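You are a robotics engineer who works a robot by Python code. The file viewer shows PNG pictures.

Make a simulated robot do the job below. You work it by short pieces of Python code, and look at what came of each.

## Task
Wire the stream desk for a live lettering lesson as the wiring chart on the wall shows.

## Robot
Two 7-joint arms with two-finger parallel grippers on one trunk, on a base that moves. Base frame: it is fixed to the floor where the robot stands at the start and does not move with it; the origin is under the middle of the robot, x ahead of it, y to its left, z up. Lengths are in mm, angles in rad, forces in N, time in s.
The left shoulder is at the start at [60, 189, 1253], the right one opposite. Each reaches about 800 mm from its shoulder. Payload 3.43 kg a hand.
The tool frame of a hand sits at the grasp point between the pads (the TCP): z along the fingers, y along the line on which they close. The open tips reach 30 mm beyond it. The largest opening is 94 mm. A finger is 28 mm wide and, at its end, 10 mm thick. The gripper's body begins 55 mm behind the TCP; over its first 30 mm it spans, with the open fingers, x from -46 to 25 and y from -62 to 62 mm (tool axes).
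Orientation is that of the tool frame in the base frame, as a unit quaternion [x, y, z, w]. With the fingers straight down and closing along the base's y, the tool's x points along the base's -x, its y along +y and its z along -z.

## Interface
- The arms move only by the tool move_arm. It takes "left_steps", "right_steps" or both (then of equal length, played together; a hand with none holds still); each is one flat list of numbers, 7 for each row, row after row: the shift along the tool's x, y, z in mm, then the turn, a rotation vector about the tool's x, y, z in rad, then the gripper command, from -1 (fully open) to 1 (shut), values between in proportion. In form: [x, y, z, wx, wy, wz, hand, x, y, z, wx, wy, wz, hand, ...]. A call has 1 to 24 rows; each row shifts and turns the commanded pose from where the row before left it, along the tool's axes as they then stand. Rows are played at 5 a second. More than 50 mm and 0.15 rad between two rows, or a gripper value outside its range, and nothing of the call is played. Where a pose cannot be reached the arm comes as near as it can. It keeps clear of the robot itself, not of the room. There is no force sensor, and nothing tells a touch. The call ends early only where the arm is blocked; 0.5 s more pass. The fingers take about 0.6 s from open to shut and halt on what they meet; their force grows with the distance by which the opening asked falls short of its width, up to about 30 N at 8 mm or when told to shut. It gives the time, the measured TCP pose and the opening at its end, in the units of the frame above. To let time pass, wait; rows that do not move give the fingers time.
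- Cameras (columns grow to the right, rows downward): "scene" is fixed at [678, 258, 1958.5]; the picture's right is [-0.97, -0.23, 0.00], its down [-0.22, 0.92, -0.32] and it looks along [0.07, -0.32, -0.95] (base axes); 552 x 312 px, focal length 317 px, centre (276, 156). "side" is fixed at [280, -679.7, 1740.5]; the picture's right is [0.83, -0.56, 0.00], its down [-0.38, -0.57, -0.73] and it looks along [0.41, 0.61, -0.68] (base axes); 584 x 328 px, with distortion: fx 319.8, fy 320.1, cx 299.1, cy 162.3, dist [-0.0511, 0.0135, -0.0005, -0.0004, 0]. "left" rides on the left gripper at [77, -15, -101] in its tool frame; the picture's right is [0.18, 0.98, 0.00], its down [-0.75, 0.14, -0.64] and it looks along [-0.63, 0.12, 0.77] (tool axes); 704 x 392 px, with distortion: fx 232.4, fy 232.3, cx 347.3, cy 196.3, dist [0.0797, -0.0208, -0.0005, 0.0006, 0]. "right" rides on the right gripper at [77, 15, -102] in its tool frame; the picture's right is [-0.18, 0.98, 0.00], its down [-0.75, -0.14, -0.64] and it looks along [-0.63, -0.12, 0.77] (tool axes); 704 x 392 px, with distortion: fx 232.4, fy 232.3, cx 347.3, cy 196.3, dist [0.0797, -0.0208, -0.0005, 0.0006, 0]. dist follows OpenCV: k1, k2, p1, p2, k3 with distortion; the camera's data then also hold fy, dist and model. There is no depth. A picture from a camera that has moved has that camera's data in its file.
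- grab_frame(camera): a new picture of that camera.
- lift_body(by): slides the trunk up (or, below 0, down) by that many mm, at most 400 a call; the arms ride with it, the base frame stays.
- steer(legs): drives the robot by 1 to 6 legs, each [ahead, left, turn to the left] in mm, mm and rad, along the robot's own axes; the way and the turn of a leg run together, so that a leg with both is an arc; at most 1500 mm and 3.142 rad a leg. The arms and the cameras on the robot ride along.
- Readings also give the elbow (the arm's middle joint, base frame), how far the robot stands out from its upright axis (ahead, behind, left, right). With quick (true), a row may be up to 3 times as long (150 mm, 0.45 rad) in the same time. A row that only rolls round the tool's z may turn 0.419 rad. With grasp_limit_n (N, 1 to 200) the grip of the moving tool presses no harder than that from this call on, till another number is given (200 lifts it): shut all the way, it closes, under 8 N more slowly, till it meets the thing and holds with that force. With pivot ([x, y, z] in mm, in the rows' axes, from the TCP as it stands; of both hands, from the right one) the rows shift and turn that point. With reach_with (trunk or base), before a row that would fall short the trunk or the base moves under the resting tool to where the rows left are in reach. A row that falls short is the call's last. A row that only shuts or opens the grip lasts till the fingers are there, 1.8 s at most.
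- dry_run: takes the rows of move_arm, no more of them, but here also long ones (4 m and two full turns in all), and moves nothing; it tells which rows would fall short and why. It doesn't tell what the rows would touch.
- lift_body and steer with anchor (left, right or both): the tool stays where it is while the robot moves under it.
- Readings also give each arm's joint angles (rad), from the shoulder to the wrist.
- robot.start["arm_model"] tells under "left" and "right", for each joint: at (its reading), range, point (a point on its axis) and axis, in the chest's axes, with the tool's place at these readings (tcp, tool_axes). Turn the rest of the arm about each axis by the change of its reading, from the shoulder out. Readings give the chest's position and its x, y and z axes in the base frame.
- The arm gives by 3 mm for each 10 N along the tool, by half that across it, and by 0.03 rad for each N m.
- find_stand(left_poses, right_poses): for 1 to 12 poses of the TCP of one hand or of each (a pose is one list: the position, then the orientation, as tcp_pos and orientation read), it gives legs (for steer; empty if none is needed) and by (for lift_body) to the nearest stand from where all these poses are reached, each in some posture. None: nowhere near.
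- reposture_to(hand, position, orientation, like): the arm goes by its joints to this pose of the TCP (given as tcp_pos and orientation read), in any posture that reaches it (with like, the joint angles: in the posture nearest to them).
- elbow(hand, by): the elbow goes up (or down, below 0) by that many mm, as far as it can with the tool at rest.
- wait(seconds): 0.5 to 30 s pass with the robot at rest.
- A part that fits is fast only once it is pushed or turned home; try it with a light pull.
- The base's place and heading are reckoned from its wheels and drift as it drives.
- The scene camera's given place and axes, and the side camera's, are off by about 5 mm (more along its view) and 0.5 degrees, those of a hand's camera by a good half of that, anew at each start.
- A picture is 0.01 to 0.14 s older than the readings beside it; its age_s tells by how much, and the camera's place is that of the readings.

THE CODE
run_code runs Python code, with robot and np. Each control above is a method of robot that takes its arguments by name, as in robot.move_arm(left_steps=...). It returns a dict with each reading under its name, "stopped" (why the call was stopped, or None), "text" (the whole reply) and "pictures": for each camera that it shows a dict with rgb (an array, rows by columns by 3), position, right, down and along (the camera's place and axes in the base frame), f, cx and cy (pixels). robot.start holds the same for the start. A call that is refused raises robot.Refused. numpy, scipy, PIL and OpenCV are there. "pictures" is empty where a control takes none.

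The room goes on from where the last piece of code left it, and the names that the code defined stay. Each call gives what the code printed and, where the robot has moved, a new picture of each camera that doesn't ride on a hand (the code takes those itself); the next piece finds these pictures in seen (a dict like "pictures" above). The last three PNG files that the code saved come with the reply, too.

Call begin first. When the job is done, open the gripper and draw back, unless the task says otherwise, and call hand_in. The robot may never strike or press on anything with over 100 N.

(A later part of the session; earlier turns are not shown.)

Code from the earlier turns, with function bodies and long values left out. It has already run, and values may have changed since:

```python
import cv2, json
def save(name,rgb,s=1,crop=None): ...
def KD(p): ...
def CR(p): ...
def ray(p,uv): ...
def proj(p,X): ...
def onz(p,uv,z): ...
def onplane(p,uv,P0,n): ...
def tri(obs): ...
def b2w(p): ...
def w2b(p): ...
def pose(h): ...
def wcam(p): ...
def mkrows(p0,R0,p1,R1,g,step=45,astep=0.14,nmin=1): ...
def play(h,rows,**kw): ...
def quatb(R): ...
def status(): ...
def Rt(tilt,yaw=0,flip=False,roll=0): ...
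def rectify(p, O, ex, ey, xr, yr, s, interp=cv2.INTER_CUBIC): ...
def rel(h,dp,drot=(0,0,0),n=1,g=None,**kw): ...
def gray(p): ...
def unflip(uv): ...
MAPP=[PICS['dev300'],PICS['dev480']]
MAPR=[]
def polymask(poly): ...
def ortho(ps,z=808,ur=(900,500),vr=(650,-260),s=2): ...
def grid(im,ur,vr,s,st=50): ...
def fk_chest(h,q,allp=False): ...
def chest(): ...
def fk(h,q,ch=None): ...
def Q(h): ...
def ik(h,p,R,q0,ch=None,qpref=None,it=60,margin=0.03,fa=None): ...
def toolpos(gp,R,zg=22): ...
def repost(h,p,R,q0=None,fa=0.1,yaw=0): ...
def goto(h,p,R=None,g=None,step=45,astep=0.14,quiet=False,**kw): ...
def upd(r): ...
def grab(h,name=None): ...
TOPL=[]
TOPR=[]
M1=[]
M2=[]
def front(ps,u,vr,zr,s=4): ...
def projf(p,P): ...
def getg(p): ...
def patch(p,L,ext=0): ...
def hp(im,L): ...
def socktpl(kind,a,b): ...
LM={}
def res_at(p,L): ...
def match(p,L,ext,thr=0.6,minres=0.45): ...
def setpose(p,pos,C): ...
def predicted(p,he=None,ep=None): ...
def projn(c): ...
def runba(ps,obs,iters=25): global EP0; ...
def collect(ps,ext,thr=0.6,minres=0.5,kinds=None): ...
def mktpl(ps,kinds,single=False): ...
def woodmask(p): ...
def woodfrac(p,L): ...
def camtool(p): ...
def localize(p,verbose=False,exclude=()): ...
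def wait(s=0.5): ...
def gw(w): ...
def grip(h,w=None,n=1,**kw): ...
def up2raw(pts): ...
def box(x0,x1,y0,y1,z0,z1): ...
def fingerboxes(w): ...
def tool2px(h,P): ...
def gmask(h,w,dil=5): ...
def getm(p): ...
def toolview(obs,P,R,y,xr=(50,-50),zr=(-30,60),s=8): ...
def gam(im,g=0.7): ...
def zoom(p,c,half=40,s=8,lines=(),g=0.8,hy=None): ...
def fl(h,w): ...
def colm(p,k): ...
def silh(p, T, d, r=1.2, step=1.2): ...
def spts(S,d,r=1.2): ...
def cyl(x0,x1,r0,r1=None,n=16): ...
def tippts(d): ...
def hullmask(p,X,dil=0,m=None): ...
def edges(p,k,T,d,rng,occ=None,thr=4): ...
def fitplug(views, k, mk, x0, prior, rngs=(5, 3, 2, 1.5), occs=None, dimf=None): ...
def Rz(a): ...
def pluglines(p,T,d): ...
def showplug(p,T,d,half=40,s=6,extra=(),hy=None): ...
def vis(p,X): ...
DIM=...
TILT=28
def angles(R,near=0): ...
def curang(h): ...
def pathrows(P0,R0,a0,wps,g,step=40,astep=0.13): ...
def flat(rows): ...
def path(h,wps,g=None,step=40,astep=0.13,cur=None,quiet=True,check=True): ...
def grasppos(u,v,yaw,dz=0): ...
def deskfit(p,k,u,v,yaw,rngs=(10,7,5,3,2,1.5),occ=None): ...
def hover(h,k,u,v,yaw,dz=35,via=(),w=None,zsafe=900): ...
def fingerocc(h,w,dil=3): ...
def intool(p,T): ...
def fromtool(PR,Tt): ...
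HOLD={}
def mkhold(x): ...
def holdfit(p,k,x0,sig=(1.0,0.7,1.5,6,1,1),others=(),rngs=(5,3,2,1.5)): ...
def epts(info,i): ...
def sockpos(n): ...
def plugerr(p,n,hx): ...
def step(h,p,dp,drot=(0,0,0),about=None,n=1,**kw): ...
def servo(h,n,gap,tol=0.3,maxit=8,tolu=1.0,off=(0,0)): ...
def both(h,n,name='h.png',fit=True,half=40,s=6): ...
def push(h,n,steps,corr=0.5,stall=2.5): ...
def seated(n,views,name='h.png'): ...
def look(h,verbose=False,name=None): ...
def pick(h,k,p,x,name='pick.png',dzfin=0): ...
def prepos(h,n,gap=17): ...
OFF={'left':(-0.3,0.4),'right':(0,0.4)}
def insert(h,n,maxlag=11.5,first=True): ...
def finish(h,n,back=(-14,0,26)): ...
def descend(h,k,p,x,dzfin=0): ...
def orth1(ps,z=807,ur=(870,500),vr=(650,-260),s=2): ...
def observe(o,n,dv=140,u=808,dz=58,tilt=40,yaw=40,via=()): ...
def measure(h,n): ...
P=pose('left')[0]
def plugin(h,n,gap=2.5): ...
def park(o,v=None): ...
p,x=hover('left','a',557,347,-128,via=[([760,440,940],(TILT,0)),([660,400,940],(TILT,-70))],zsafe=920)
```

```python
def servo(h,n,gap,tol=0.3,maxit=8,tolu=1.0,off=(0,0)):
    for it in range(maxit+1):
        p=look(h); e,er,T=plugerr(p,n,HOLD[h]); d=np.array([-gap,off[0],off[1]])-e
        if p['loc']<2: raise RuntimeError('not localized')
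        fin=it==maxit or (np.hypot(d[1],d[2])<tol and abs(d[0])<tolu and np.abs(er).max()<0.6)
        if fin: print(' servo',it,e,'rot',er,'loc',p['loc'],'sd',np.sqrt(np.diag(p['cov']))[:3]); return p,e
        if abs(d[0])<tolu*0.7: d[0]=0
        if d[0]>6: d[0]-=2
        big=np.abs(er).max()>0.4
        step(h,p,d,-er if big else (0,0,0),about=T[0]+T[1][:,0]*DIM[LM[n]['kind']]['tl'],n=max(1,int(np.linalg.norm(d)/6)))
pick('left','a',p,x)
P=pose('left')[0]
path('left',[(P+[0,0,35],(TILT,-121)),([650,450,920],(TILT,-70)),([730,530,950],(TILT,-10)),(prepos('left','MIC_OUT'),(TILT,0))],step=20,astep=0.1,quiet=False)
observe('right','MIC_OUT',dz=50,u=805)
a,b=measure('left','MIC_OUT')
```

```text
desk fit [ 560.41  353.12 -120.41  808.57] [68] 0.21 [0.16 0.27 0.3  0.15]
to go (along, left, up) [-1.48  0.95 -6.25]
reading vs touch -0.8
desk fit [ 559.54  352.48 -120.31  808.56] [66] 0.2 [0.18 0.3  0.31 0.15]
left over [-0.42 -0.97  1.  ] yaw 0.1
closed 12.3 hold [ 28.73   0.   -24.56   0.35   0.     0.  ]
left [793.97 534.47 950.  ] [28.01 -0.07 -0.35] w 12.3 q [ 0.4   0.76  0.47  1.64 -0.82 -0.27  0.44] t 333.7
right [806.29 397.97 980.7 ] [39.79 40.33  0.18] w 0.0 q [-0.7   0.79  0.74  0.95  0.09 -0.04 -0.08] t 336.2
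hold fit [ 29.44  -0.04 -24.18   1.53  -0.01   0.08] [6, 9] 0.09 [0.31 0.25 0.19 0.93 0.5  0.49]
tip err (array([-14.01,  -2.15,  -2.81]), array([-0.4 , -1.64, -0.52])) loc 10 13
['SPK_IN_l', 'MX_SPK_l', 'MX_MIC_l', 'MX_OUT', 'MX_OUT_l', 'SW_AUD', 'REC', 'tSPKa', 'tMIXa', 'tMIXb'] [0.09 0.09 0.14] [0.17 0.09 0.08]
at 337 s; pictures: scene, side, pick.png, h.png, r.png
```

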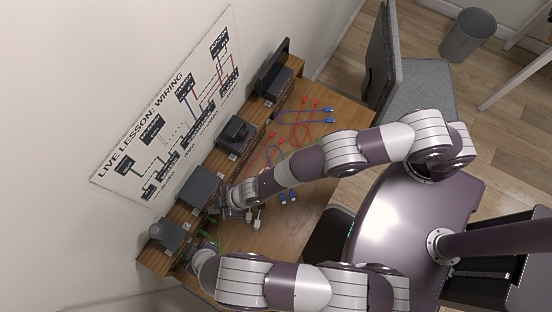

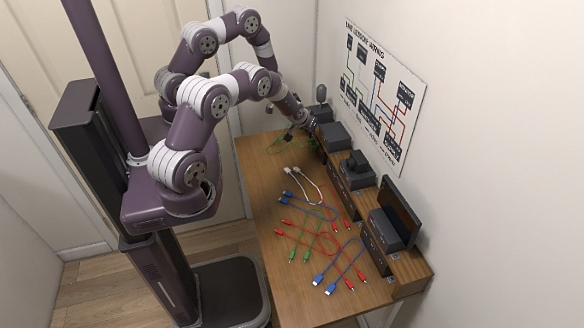

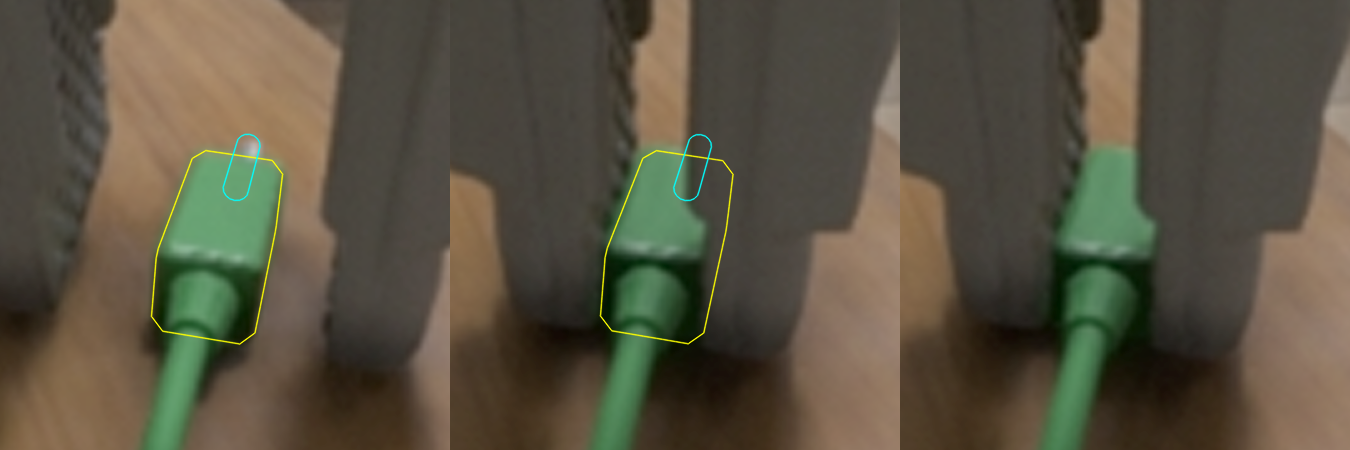

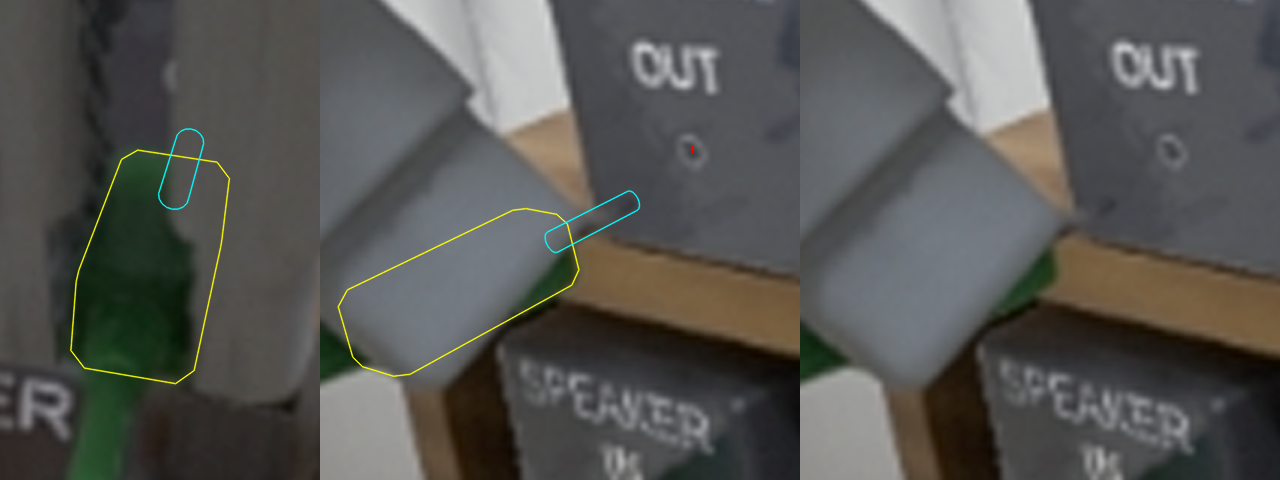

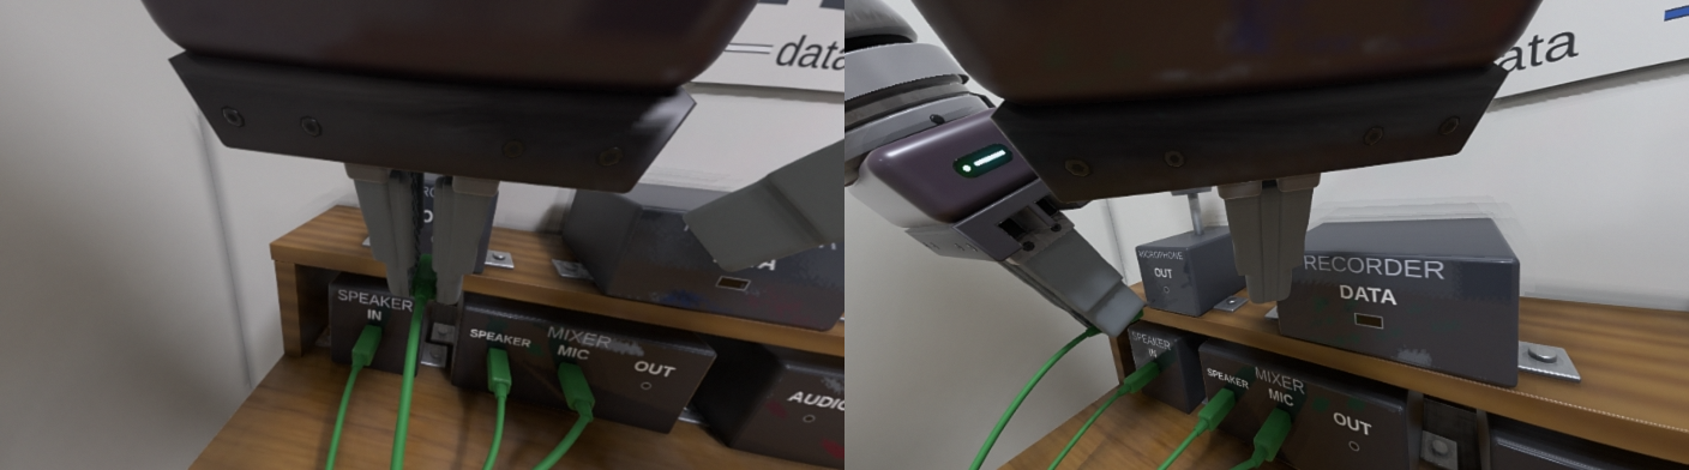

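```python
HOLD['left'][3]=0.7; HOLD['left'][2]=-24.5
servo('left','MIC_OUT',3,off=OFF['left'])
hx,a,b=both('left','MIC_OUT',name='h0.png')
if abs(hx[2]+14*np.radians(hx[3])-HOLD['left'][2]-14*np.radians(HOLD['left'][3]))<0.6: plugin('left','MIC_OUT')
```

```text
servo 4 [-3.4  -0.33  0.24] rot [0.03 0.26 0.01] loc 11 sd [0.13 0.08 0.16]
hold fit [ 29.49  -0.01 -24.31   0.93   0.01   0.02] [7, 8] 0.12 [0.31 0.25 0.19 0.91 0.5  0.49]
tip err (array([-3.35, -0.33,  0.49]), array([0.05, 0.02, 0.02])) loc 11 13
 servo 0 [-3.4  -0.33  0.24] rot [0.03 0.25 0.01] loc 11 sd [0.13 0.08 0.16]
 push lag -0.1 tip [-0.82 -0.36  0.66] rot [0.07 0.24 0.04] loc 10 w 12.3
 push lag 0.3 tip [ 1.34 -0.38  0.44] rot [0.23 0.29 0.1 ] loc 10 w 12.3
 push lag 0.5 tip [ 3.63 -0.4  -0.1 ] rot [0.2  0.36 0.11] loc 10 w 12.3
 push lag -0.0 tip [ 6.61 -0.37 -0.13] rot [0.18 0.31 0.04] loc 10 w 12.3
 push lag 2.1 tip [ 7.03 -0.4  -0.12] rot [ 0.18  0.54 -0.  ] loc 10 w 12.3
 push lag 3.2 tip [ 8.36 -0.4  -0.19] rot [0.17 0.59 0.14] loc 10 w 12.3
 push lag 4.9 tip [ 9.25 -0.43 -0.12] rot [0.25 0.74 0.2 ] loc 10 w 12.3
 push lag 4.1 tip [12.54 -0.4  -0.14] rot [0.16 0.52 0.06] loc 10 w 12.3
 push lag 4.6 tip [13.45 -0.4  -0.16] rot [0.18 0.56 0.02] loc 10 w 12.3
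 push lag 6.2 tip [13.45 -0.4  -0.17] rot [0.13 0.75 0.01] loc 10 w 12.3
 push lag 7.7 tip [13.43 -0.4  -0.17] rot [0.16 0.84 0.04] loc 10 w 12.3
home True
pull [13.45 -0.39 -0.05] [ 0.04  0.05 -0.17] moved 0.02
open (array([14.51,  1.75,  3.05]), array([ 0.15,  0.  , -0.  ]))
MIC_OUT shoulder offset [-0.34 -0.22  0.25] rot [-1.33 -0.46 -0.88] [62, 55] 0.16 [0.16 0.09 0.13]
at 358 s; pictures: scene, side, h0.png, h.png
```

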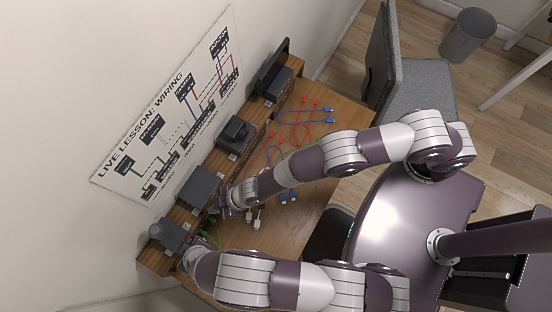

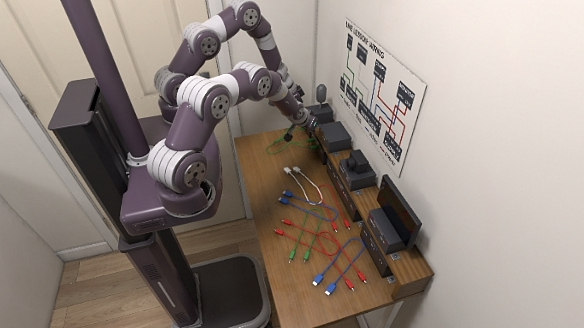

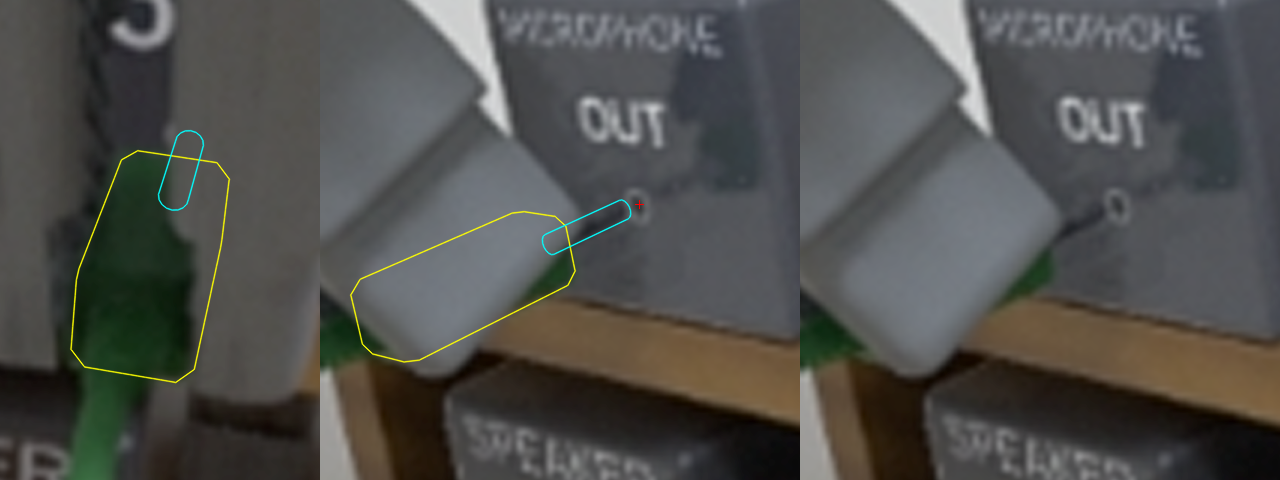

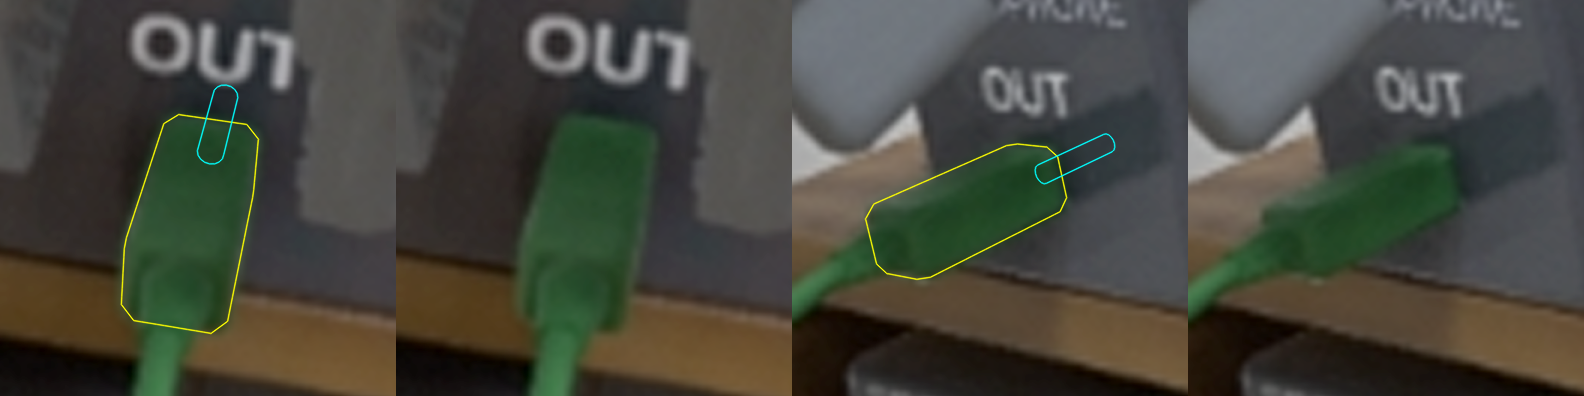

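```python
OFF={'left':(-0.35,0.1),'right':(0,0.1)}
park('right')
path('left',[([760,520,1000],(TILT,0)),([700,420,990],(TILT,0))],g=1.)
ims=[]
for c in [(780,205),(745,165),(775,125),(778,70),(748,95),(707,130),(705,28),(668,65),(640,20),(677,-18),(717,-48),(765,-35)]:
    vs=[p for p in TOPR+TOPL+M1+M2+MAPR+MAPP if vis(p,[c[0],c[1],806])]
    vs.sort(key=lambda p:np.linalg.norm(p['position']-[c[0],c[1],806]))
    im=np.ascontiguousarray(gam(zoom(vs[0],projf(vs[0],np.array([[c[0],c[1],806.]]))[0],50,4),0.9)); cv2.putText(im,str(c),(5,18),0,0.6,(255,255,0),1); ims.append(im)
save('x.png',np.vstack([np.hstack(ims[i:i+4]) for i in(0,4,8)]))
```

```text
at 362 s; pictures: scene, side, x.png
```

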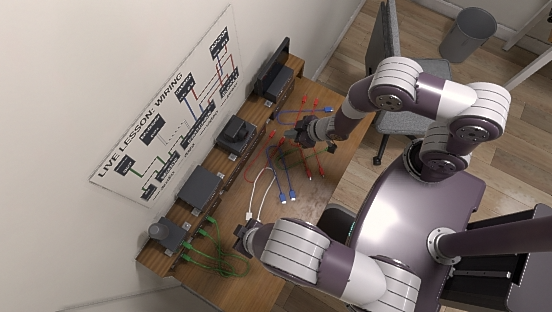

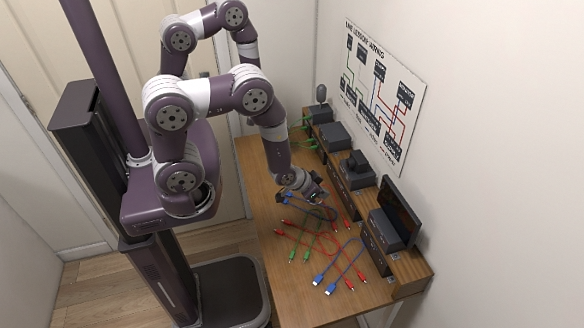

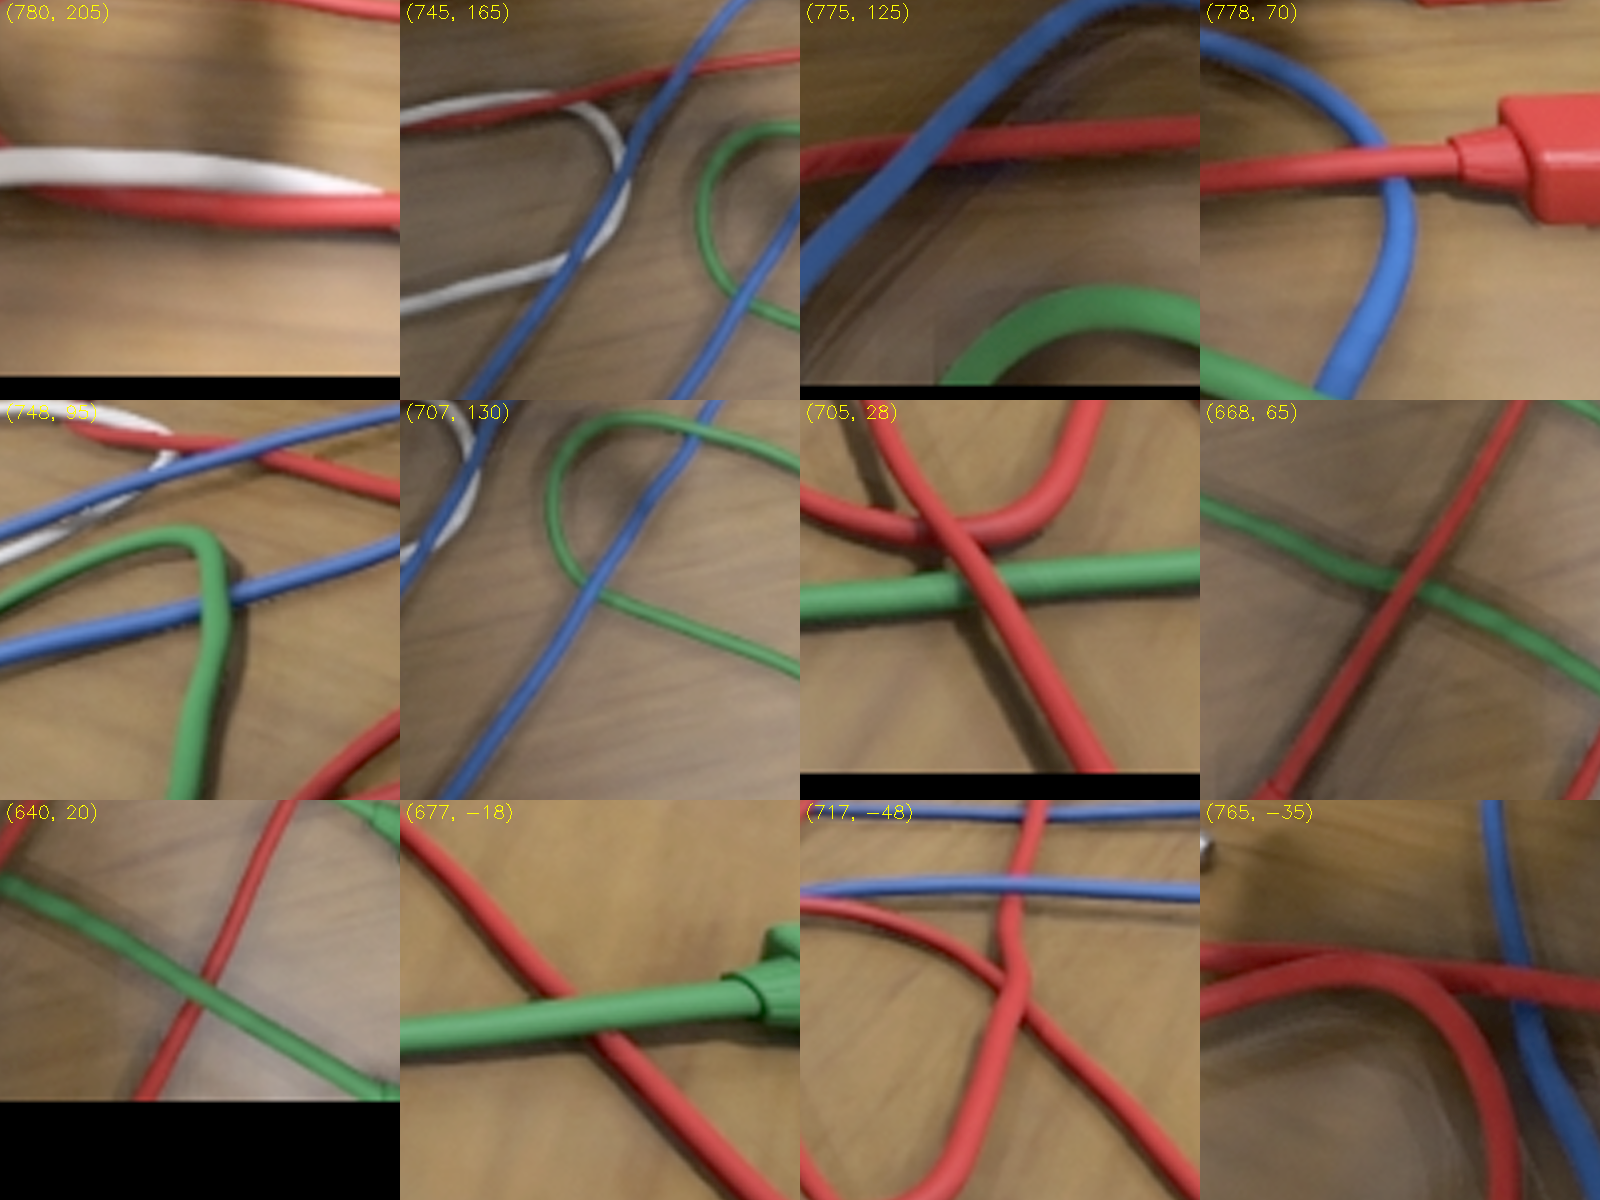

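```python
p,x=hover('left','u',728,362,112,w=32)
```

```text
left [738.62 337.65 869.  ] [ 27.85 112.14   0.25] w 32.2 q [-0.31  1.27  0.11  1.38  2.61 -0.78 -0.42] t 366.2
desk fit [729.21 364.09 116.07 808.75] [75] 0.15 [0.12 0.16 0.28 0.14]
at 367 s; pictures: scene, side, h.png
```

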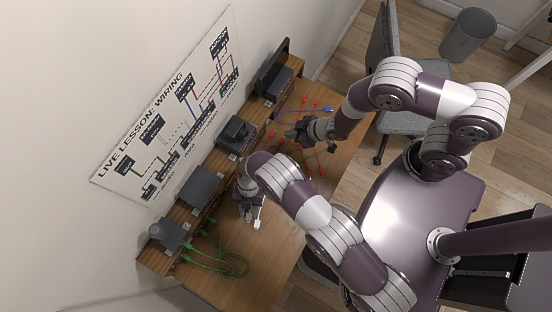

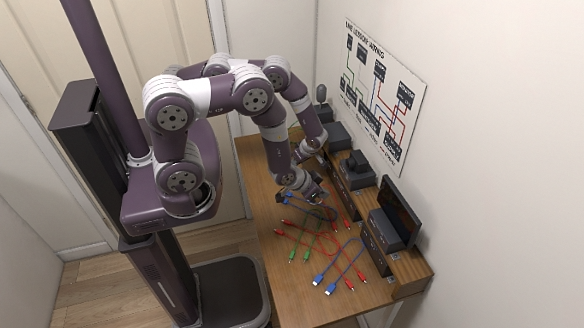

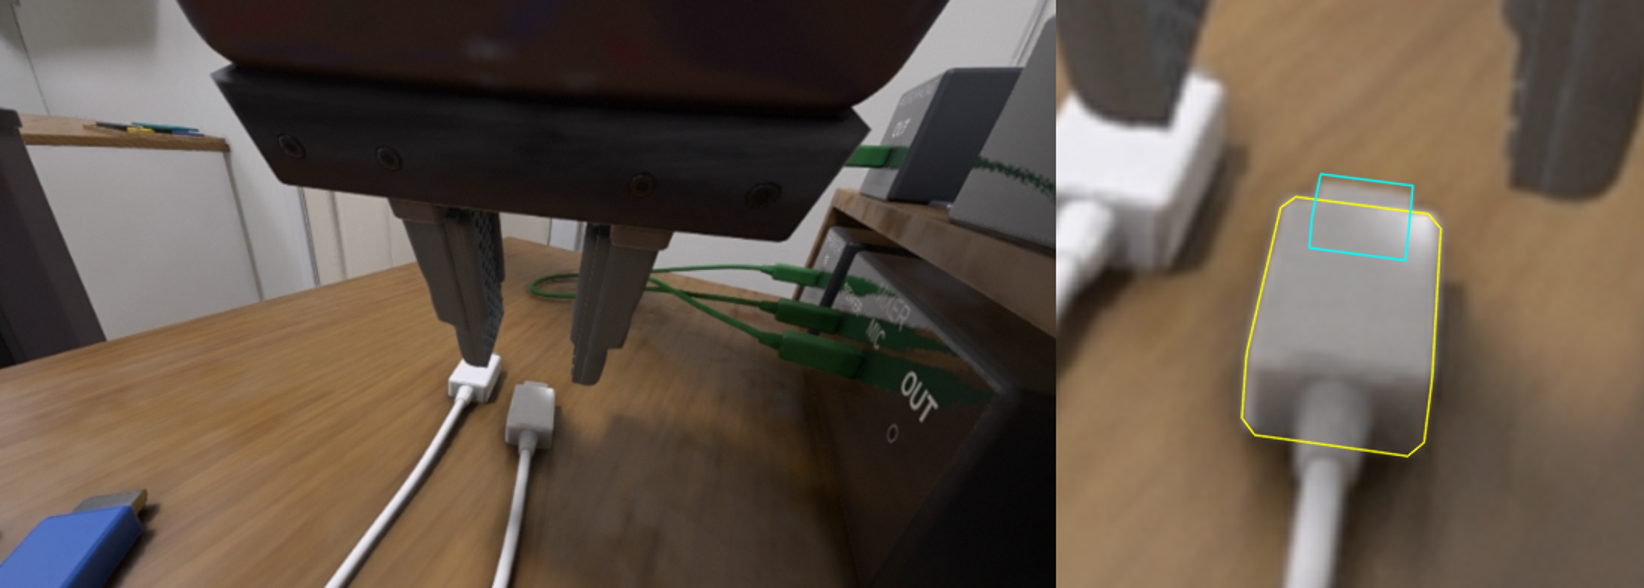

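```python
path('right',[([690,-20,960],(TILT,80))],quiet=False)
pick('left','u',p,x)
P=pose('left')[0]
def snap(h='right'): return grab(h)['rgb'][::-1,::-1]
ims=[snap()]
path('left',[(P+[0,0,40],(TILT,116)),([690,390,950],(TILT,110))],step=15,quiet=False); wait(); ims.append(snap())
save('r.png',np.hstack(ims),1.3)
```

```text
right [688.34 -21.13 959.8 ] [27.52 79.87  0.01] w 0.0 q [ 0.37  0.61  0.59  1.74 -2.08 -0.55  0.37] t 369.9
desk fit [729.69 363.59 116.39 808.71] [69] 0.16 [0.14 0.21 0.27 0.14]
to go (along, left, up) [-0.74 -1.44 -4.75]
reading vs touch -0.6
desk fit [729.89 364.04 116.01 808.79] [68] 0.25 [0.15 0.21 0.32 0.14]
left over [1.19 1.23 1.  ] yaw -0.7
closed 18.9 hold [ 30.19   0.   -24.53  -0.04   0.     0.  ]
left [691.22 390.46 948.  ] [ 28.09 109.81  -0.1 ] w 18.9 q [-0.23  0.9   0.23  1.77  2.42 -0.65 -0.34] t 376.7
at 377 s; pictures: scene, side, pick.png, r.png
```

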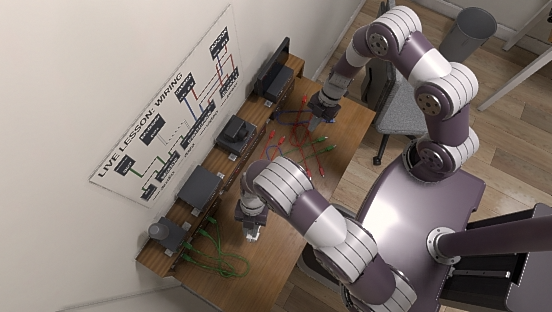

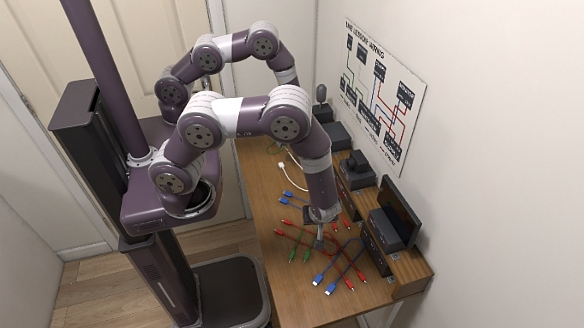

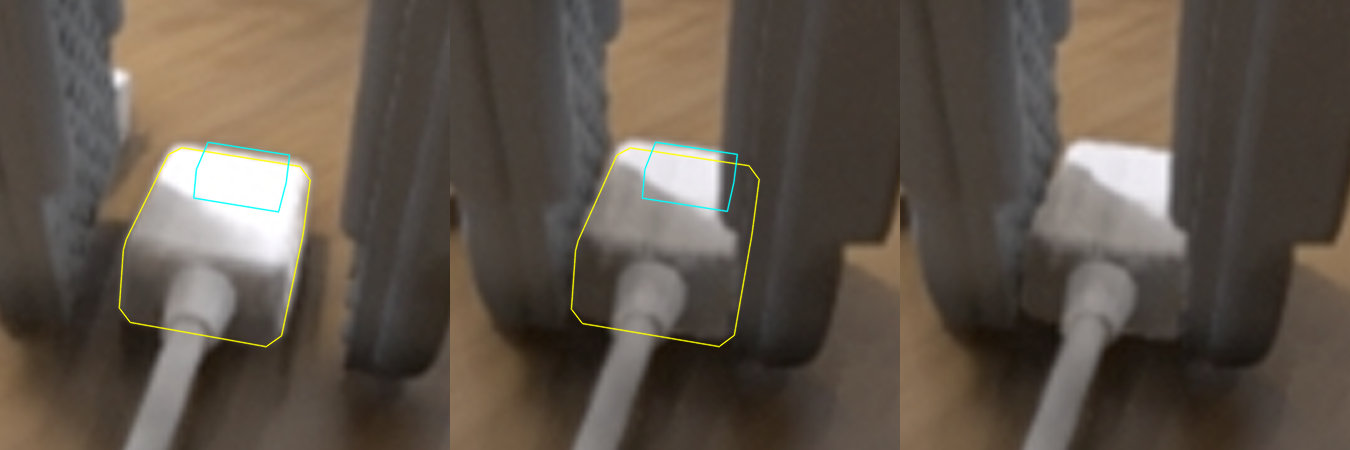

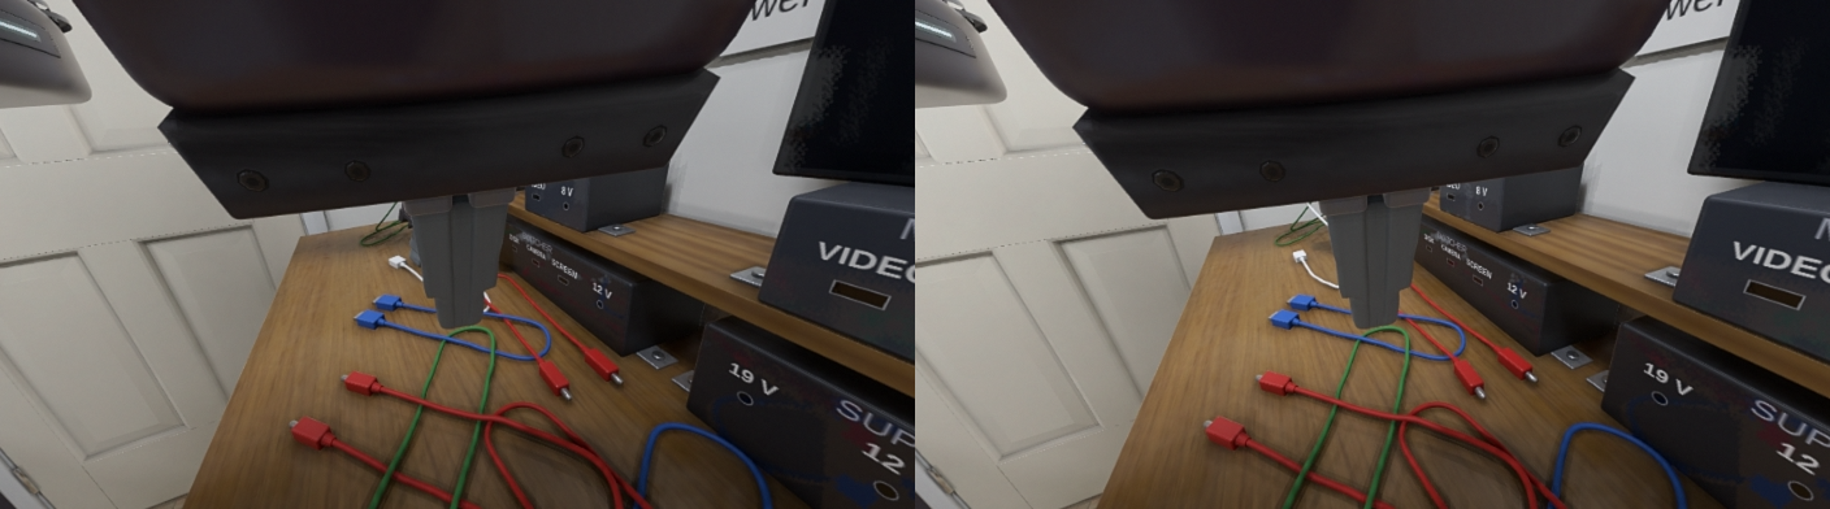

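```python
path('right',[([700,90,940],(TILT,65))],g=-1); wait()
ims=[snap()]
path('left',[([670,430,1000],(TILT,110))],step=12); wait(); ims.append(snap())
path('left',[([650,470,1040],(TILT,110))],step=12,quiet=False); wait(); ims.append(snap())
save('r.png',np.vstack([im[100:] for im in ims]),1.6)
```

```text
left [ 649.65  468.6  1040.9 ] [ 28.43 110.28   0.11] w 18.9 q [-0.03  0.56  0.22  2.06  2.33 -0.66 -0.46] t 382.6
at 383 s; pictures: scene, side, r.png
```

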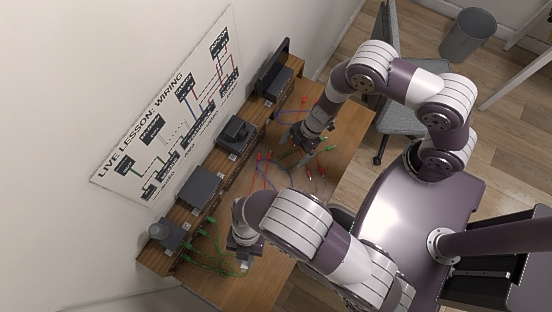

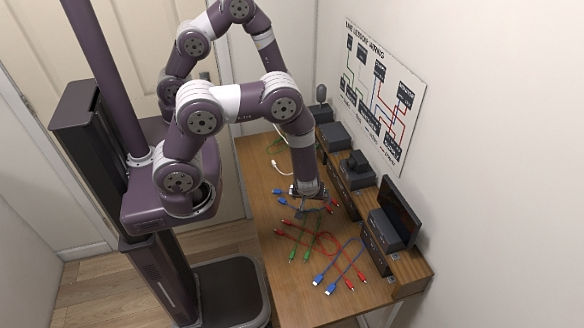

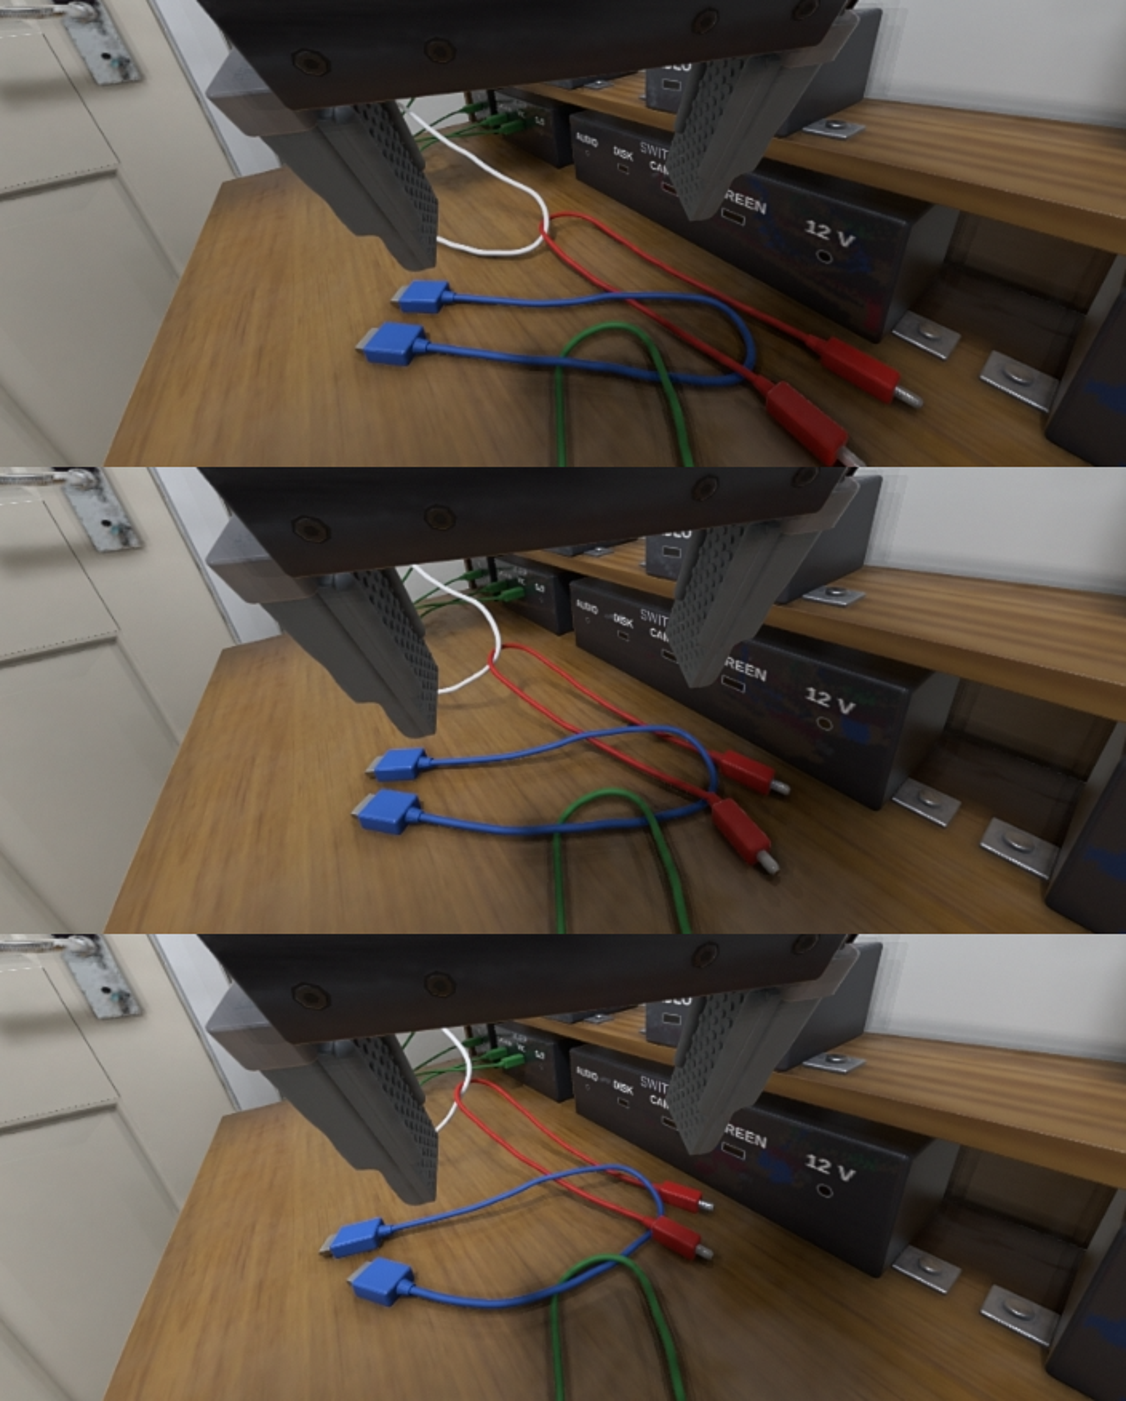

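```python
path('right',[([690,230,960],(TILT,45))]); wait(); a=look('right',True)
path('right',[([660,200,960],(TILT,0))]); wait(); b=look('right',True)
save('r.png',np.vstack([a['rgb'][::-1,::-1][100:],b['rgb'][::-1,::-1][100:]]),2)
```

```text
loc right 13 of 13 med 0.04 dx [ 0.46 -0.28 -0.43] drot [-1.09 -1.53 -0.62] sd [0.21 0.17 0.28]
loc right 21 of 21 med 0.07 dx [-0.01 -0.45  1.68] drot [ 1.24 -0.18  0.75] sd [0.09 0.1  0.25]
at 388 s; pictures: scene, side, r.png
```

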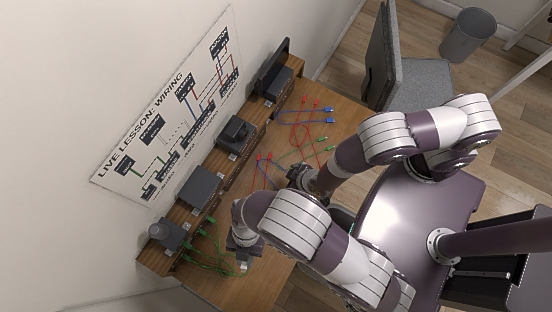

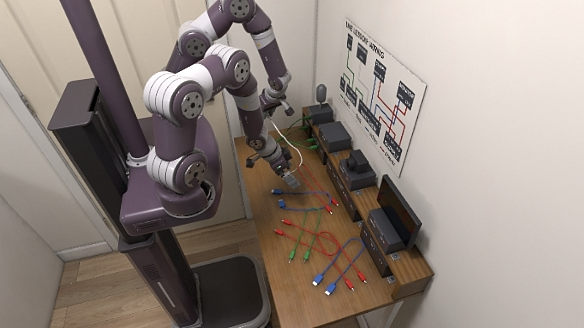

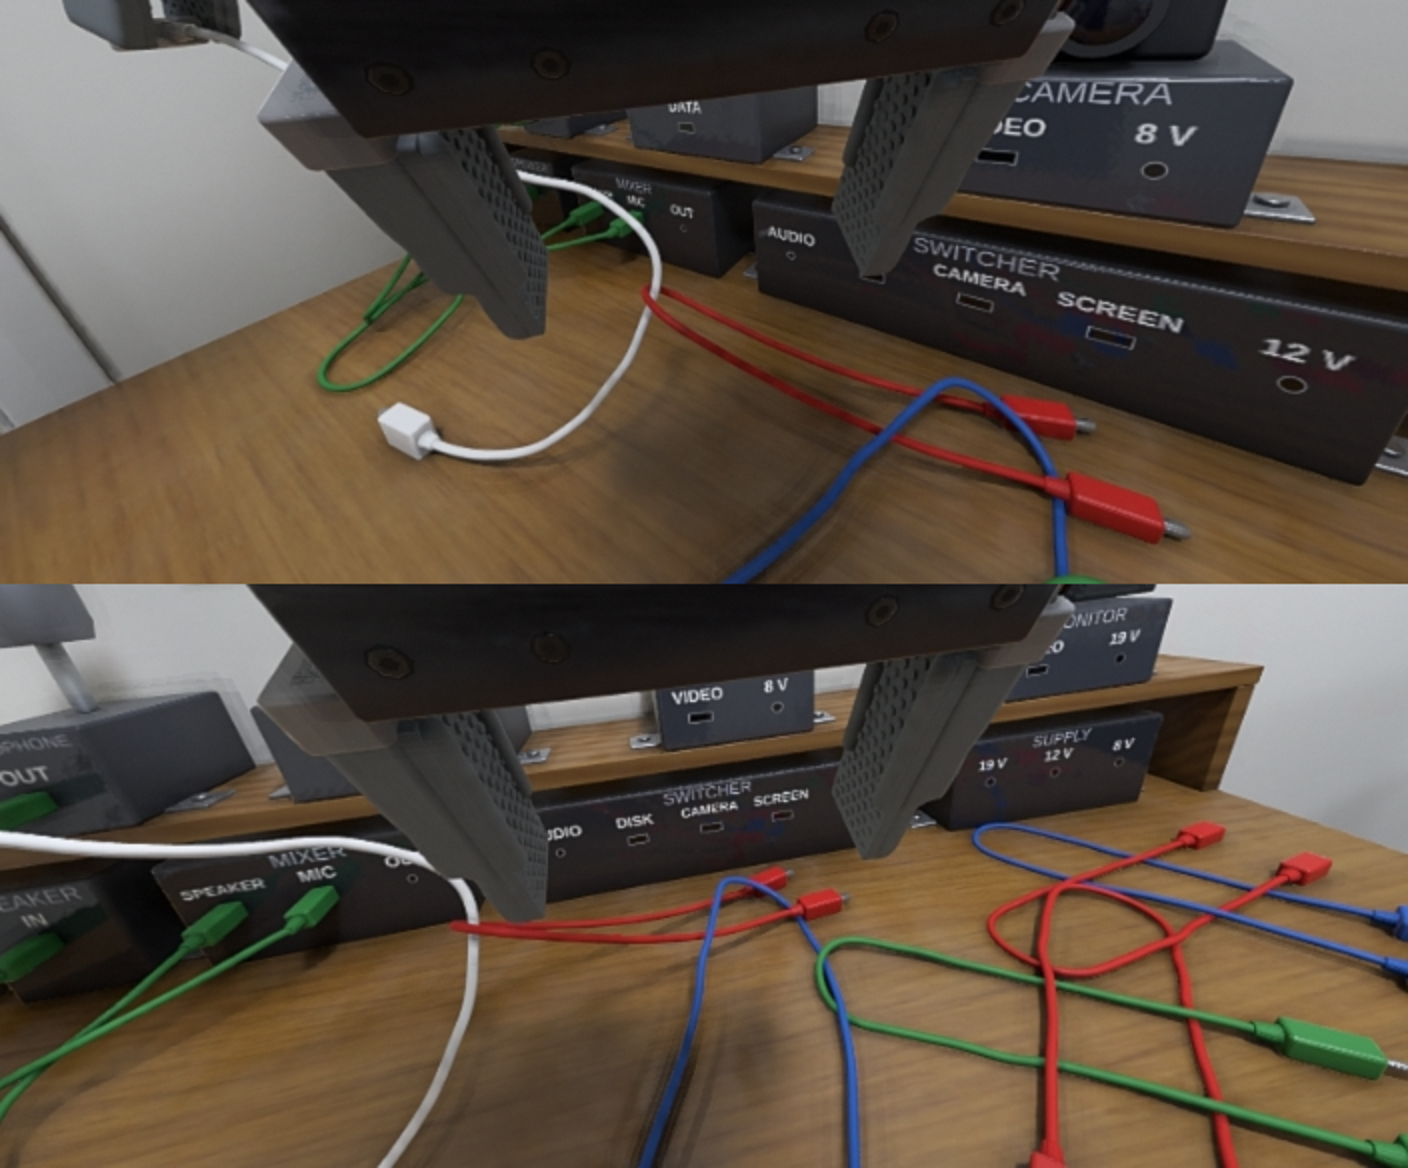

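```python
def U(x,y,s=1,y0=0): return np.array([703-(x+.5)/s+.5,391-((y+.5)/s-.5+y0)])
print('clasp',tri([(a,U(655,295,2,100)),(b,U(472,930-584,2,100))]))
print('Wb',onz(a,U(405,430,2,100),810),'R1a',onz(a,U(1070,420,2,100),809),'R1b',onz(a,U(1160,520,2,100),809))
path('right',[([690,90,930],(35,50))]); wait(); ims=[snap()]
r=upd(robot.lift_body(by=120,anchor='both')); print(pose('left')[0],pose('right')[0],Q('left'),Q('right'))
path('left',[([690,380,1100],(TILT,100))],step=12,quiet=False); wait(); ims.append(snap())
save('r.png',np.vstack([im[100:] for im in ims]),1.8)
```

```text
clasp (array([734.53, 302.23, 878.64]), [array([-0.1, -0.6]), array([0.4, 0.6])])
Wb [649.74 417.75 810.  ] R1a [827.51 131.14 809.  ] R1b [791.61 103.99 809.  ]
[ 650.4  468.2 1038.3] [692.51  89.26 928.2 ] [-0.02  0.83  0.15  2.05  2.12 -0.54 -0.21] [ 0.04  0.59  1.31  1.25 -0.9  -0.61 -0.01]
left [ 689.42  379.65 1102.  ] [ 27.89 100.35  -0.17] w 18.9 q [-0.28  0.74  0.02  2.02  2.44 -0.71 -0.49] t 396.7
at 397 s; pictures: scene, side, r.png
```

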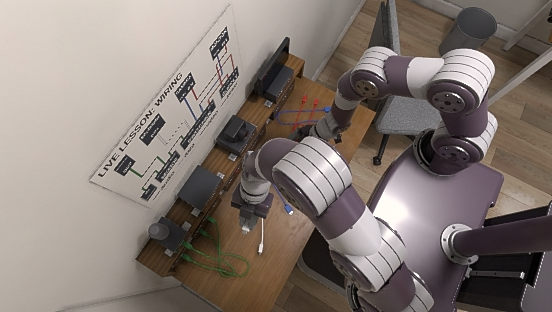

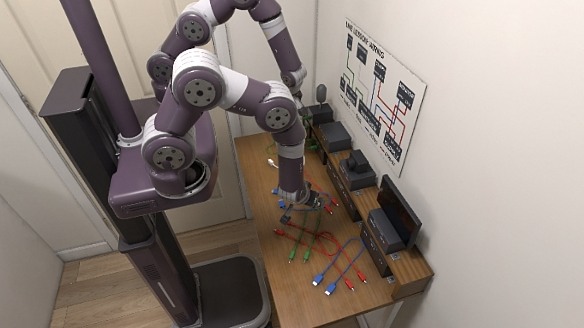

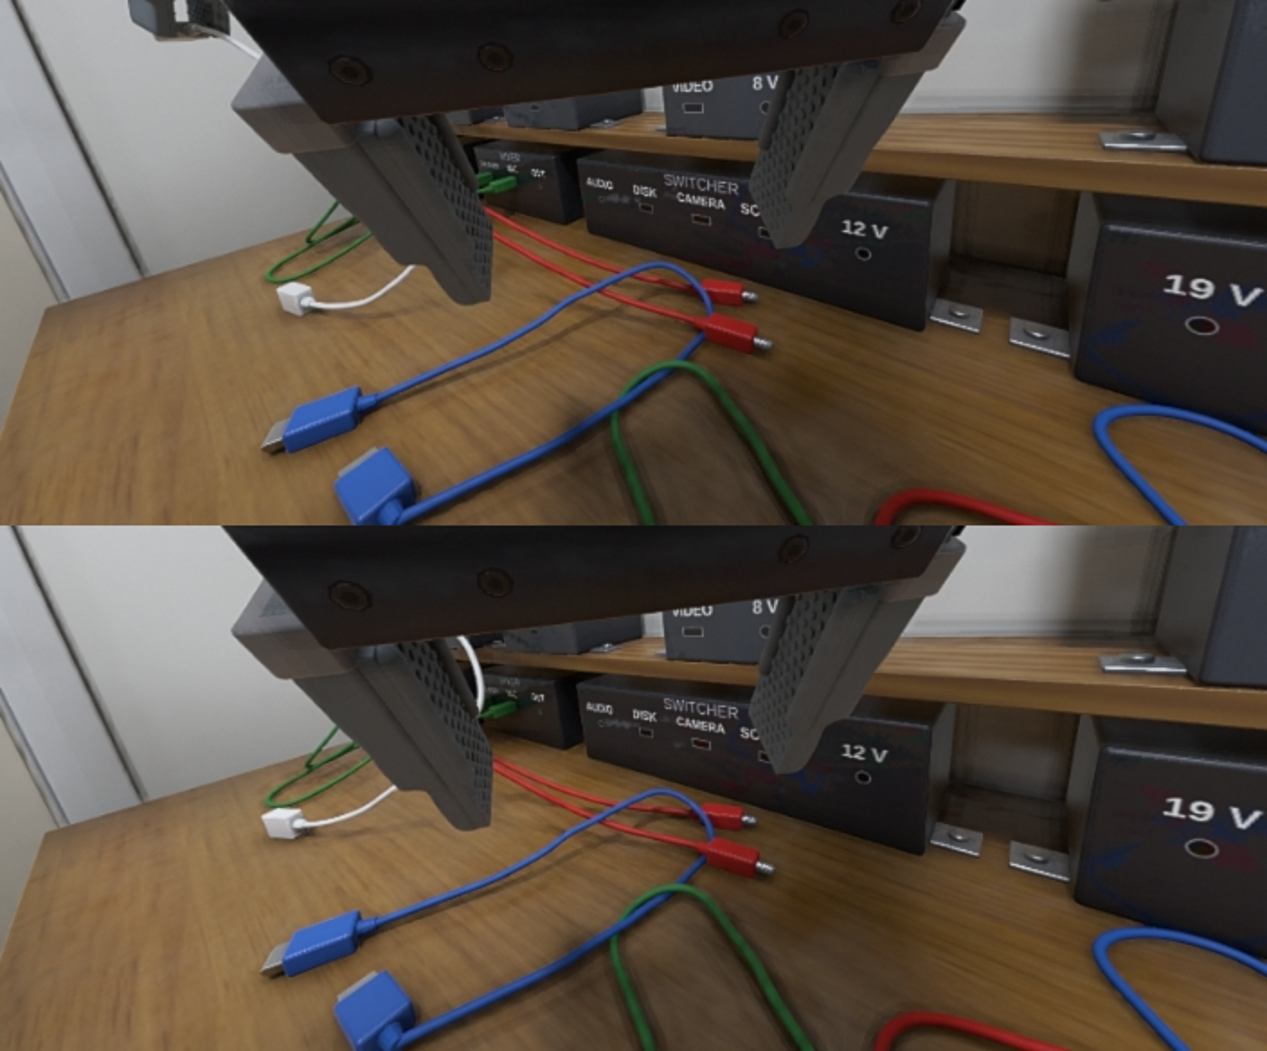

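```python
path('right',[([700,90,930],(38,75))]); wait(); ims=[snap()]
path('left',[([700,330,1160],(TILT,95))],step=10,quiet=False); wait(); ims.append(snap())
path('left',[([705,290,1210],(TILT,90))],step=10,quiet=False); wait(); ims.append(snap())
save('r.png',np.vstack([im[120:320,150:560] for im in ims]),2.5)
```

```text
left [ 699.55  330.67 1159.3 ] [27.63 95.07  0.11] w 18.9 q [-0.4   0.66 -0.05  1.99  2.57 -0.87 -0.65] t 401.7
left [ 708.16  288.33 1209.9 ] [27.85 89.86  0.16] w 18.9 q [-0.5   0.62 -0.11  1.9   2.64 -1.03 -0.76] t 404.5
at 405 s; pictures: scene, side, r.png
```

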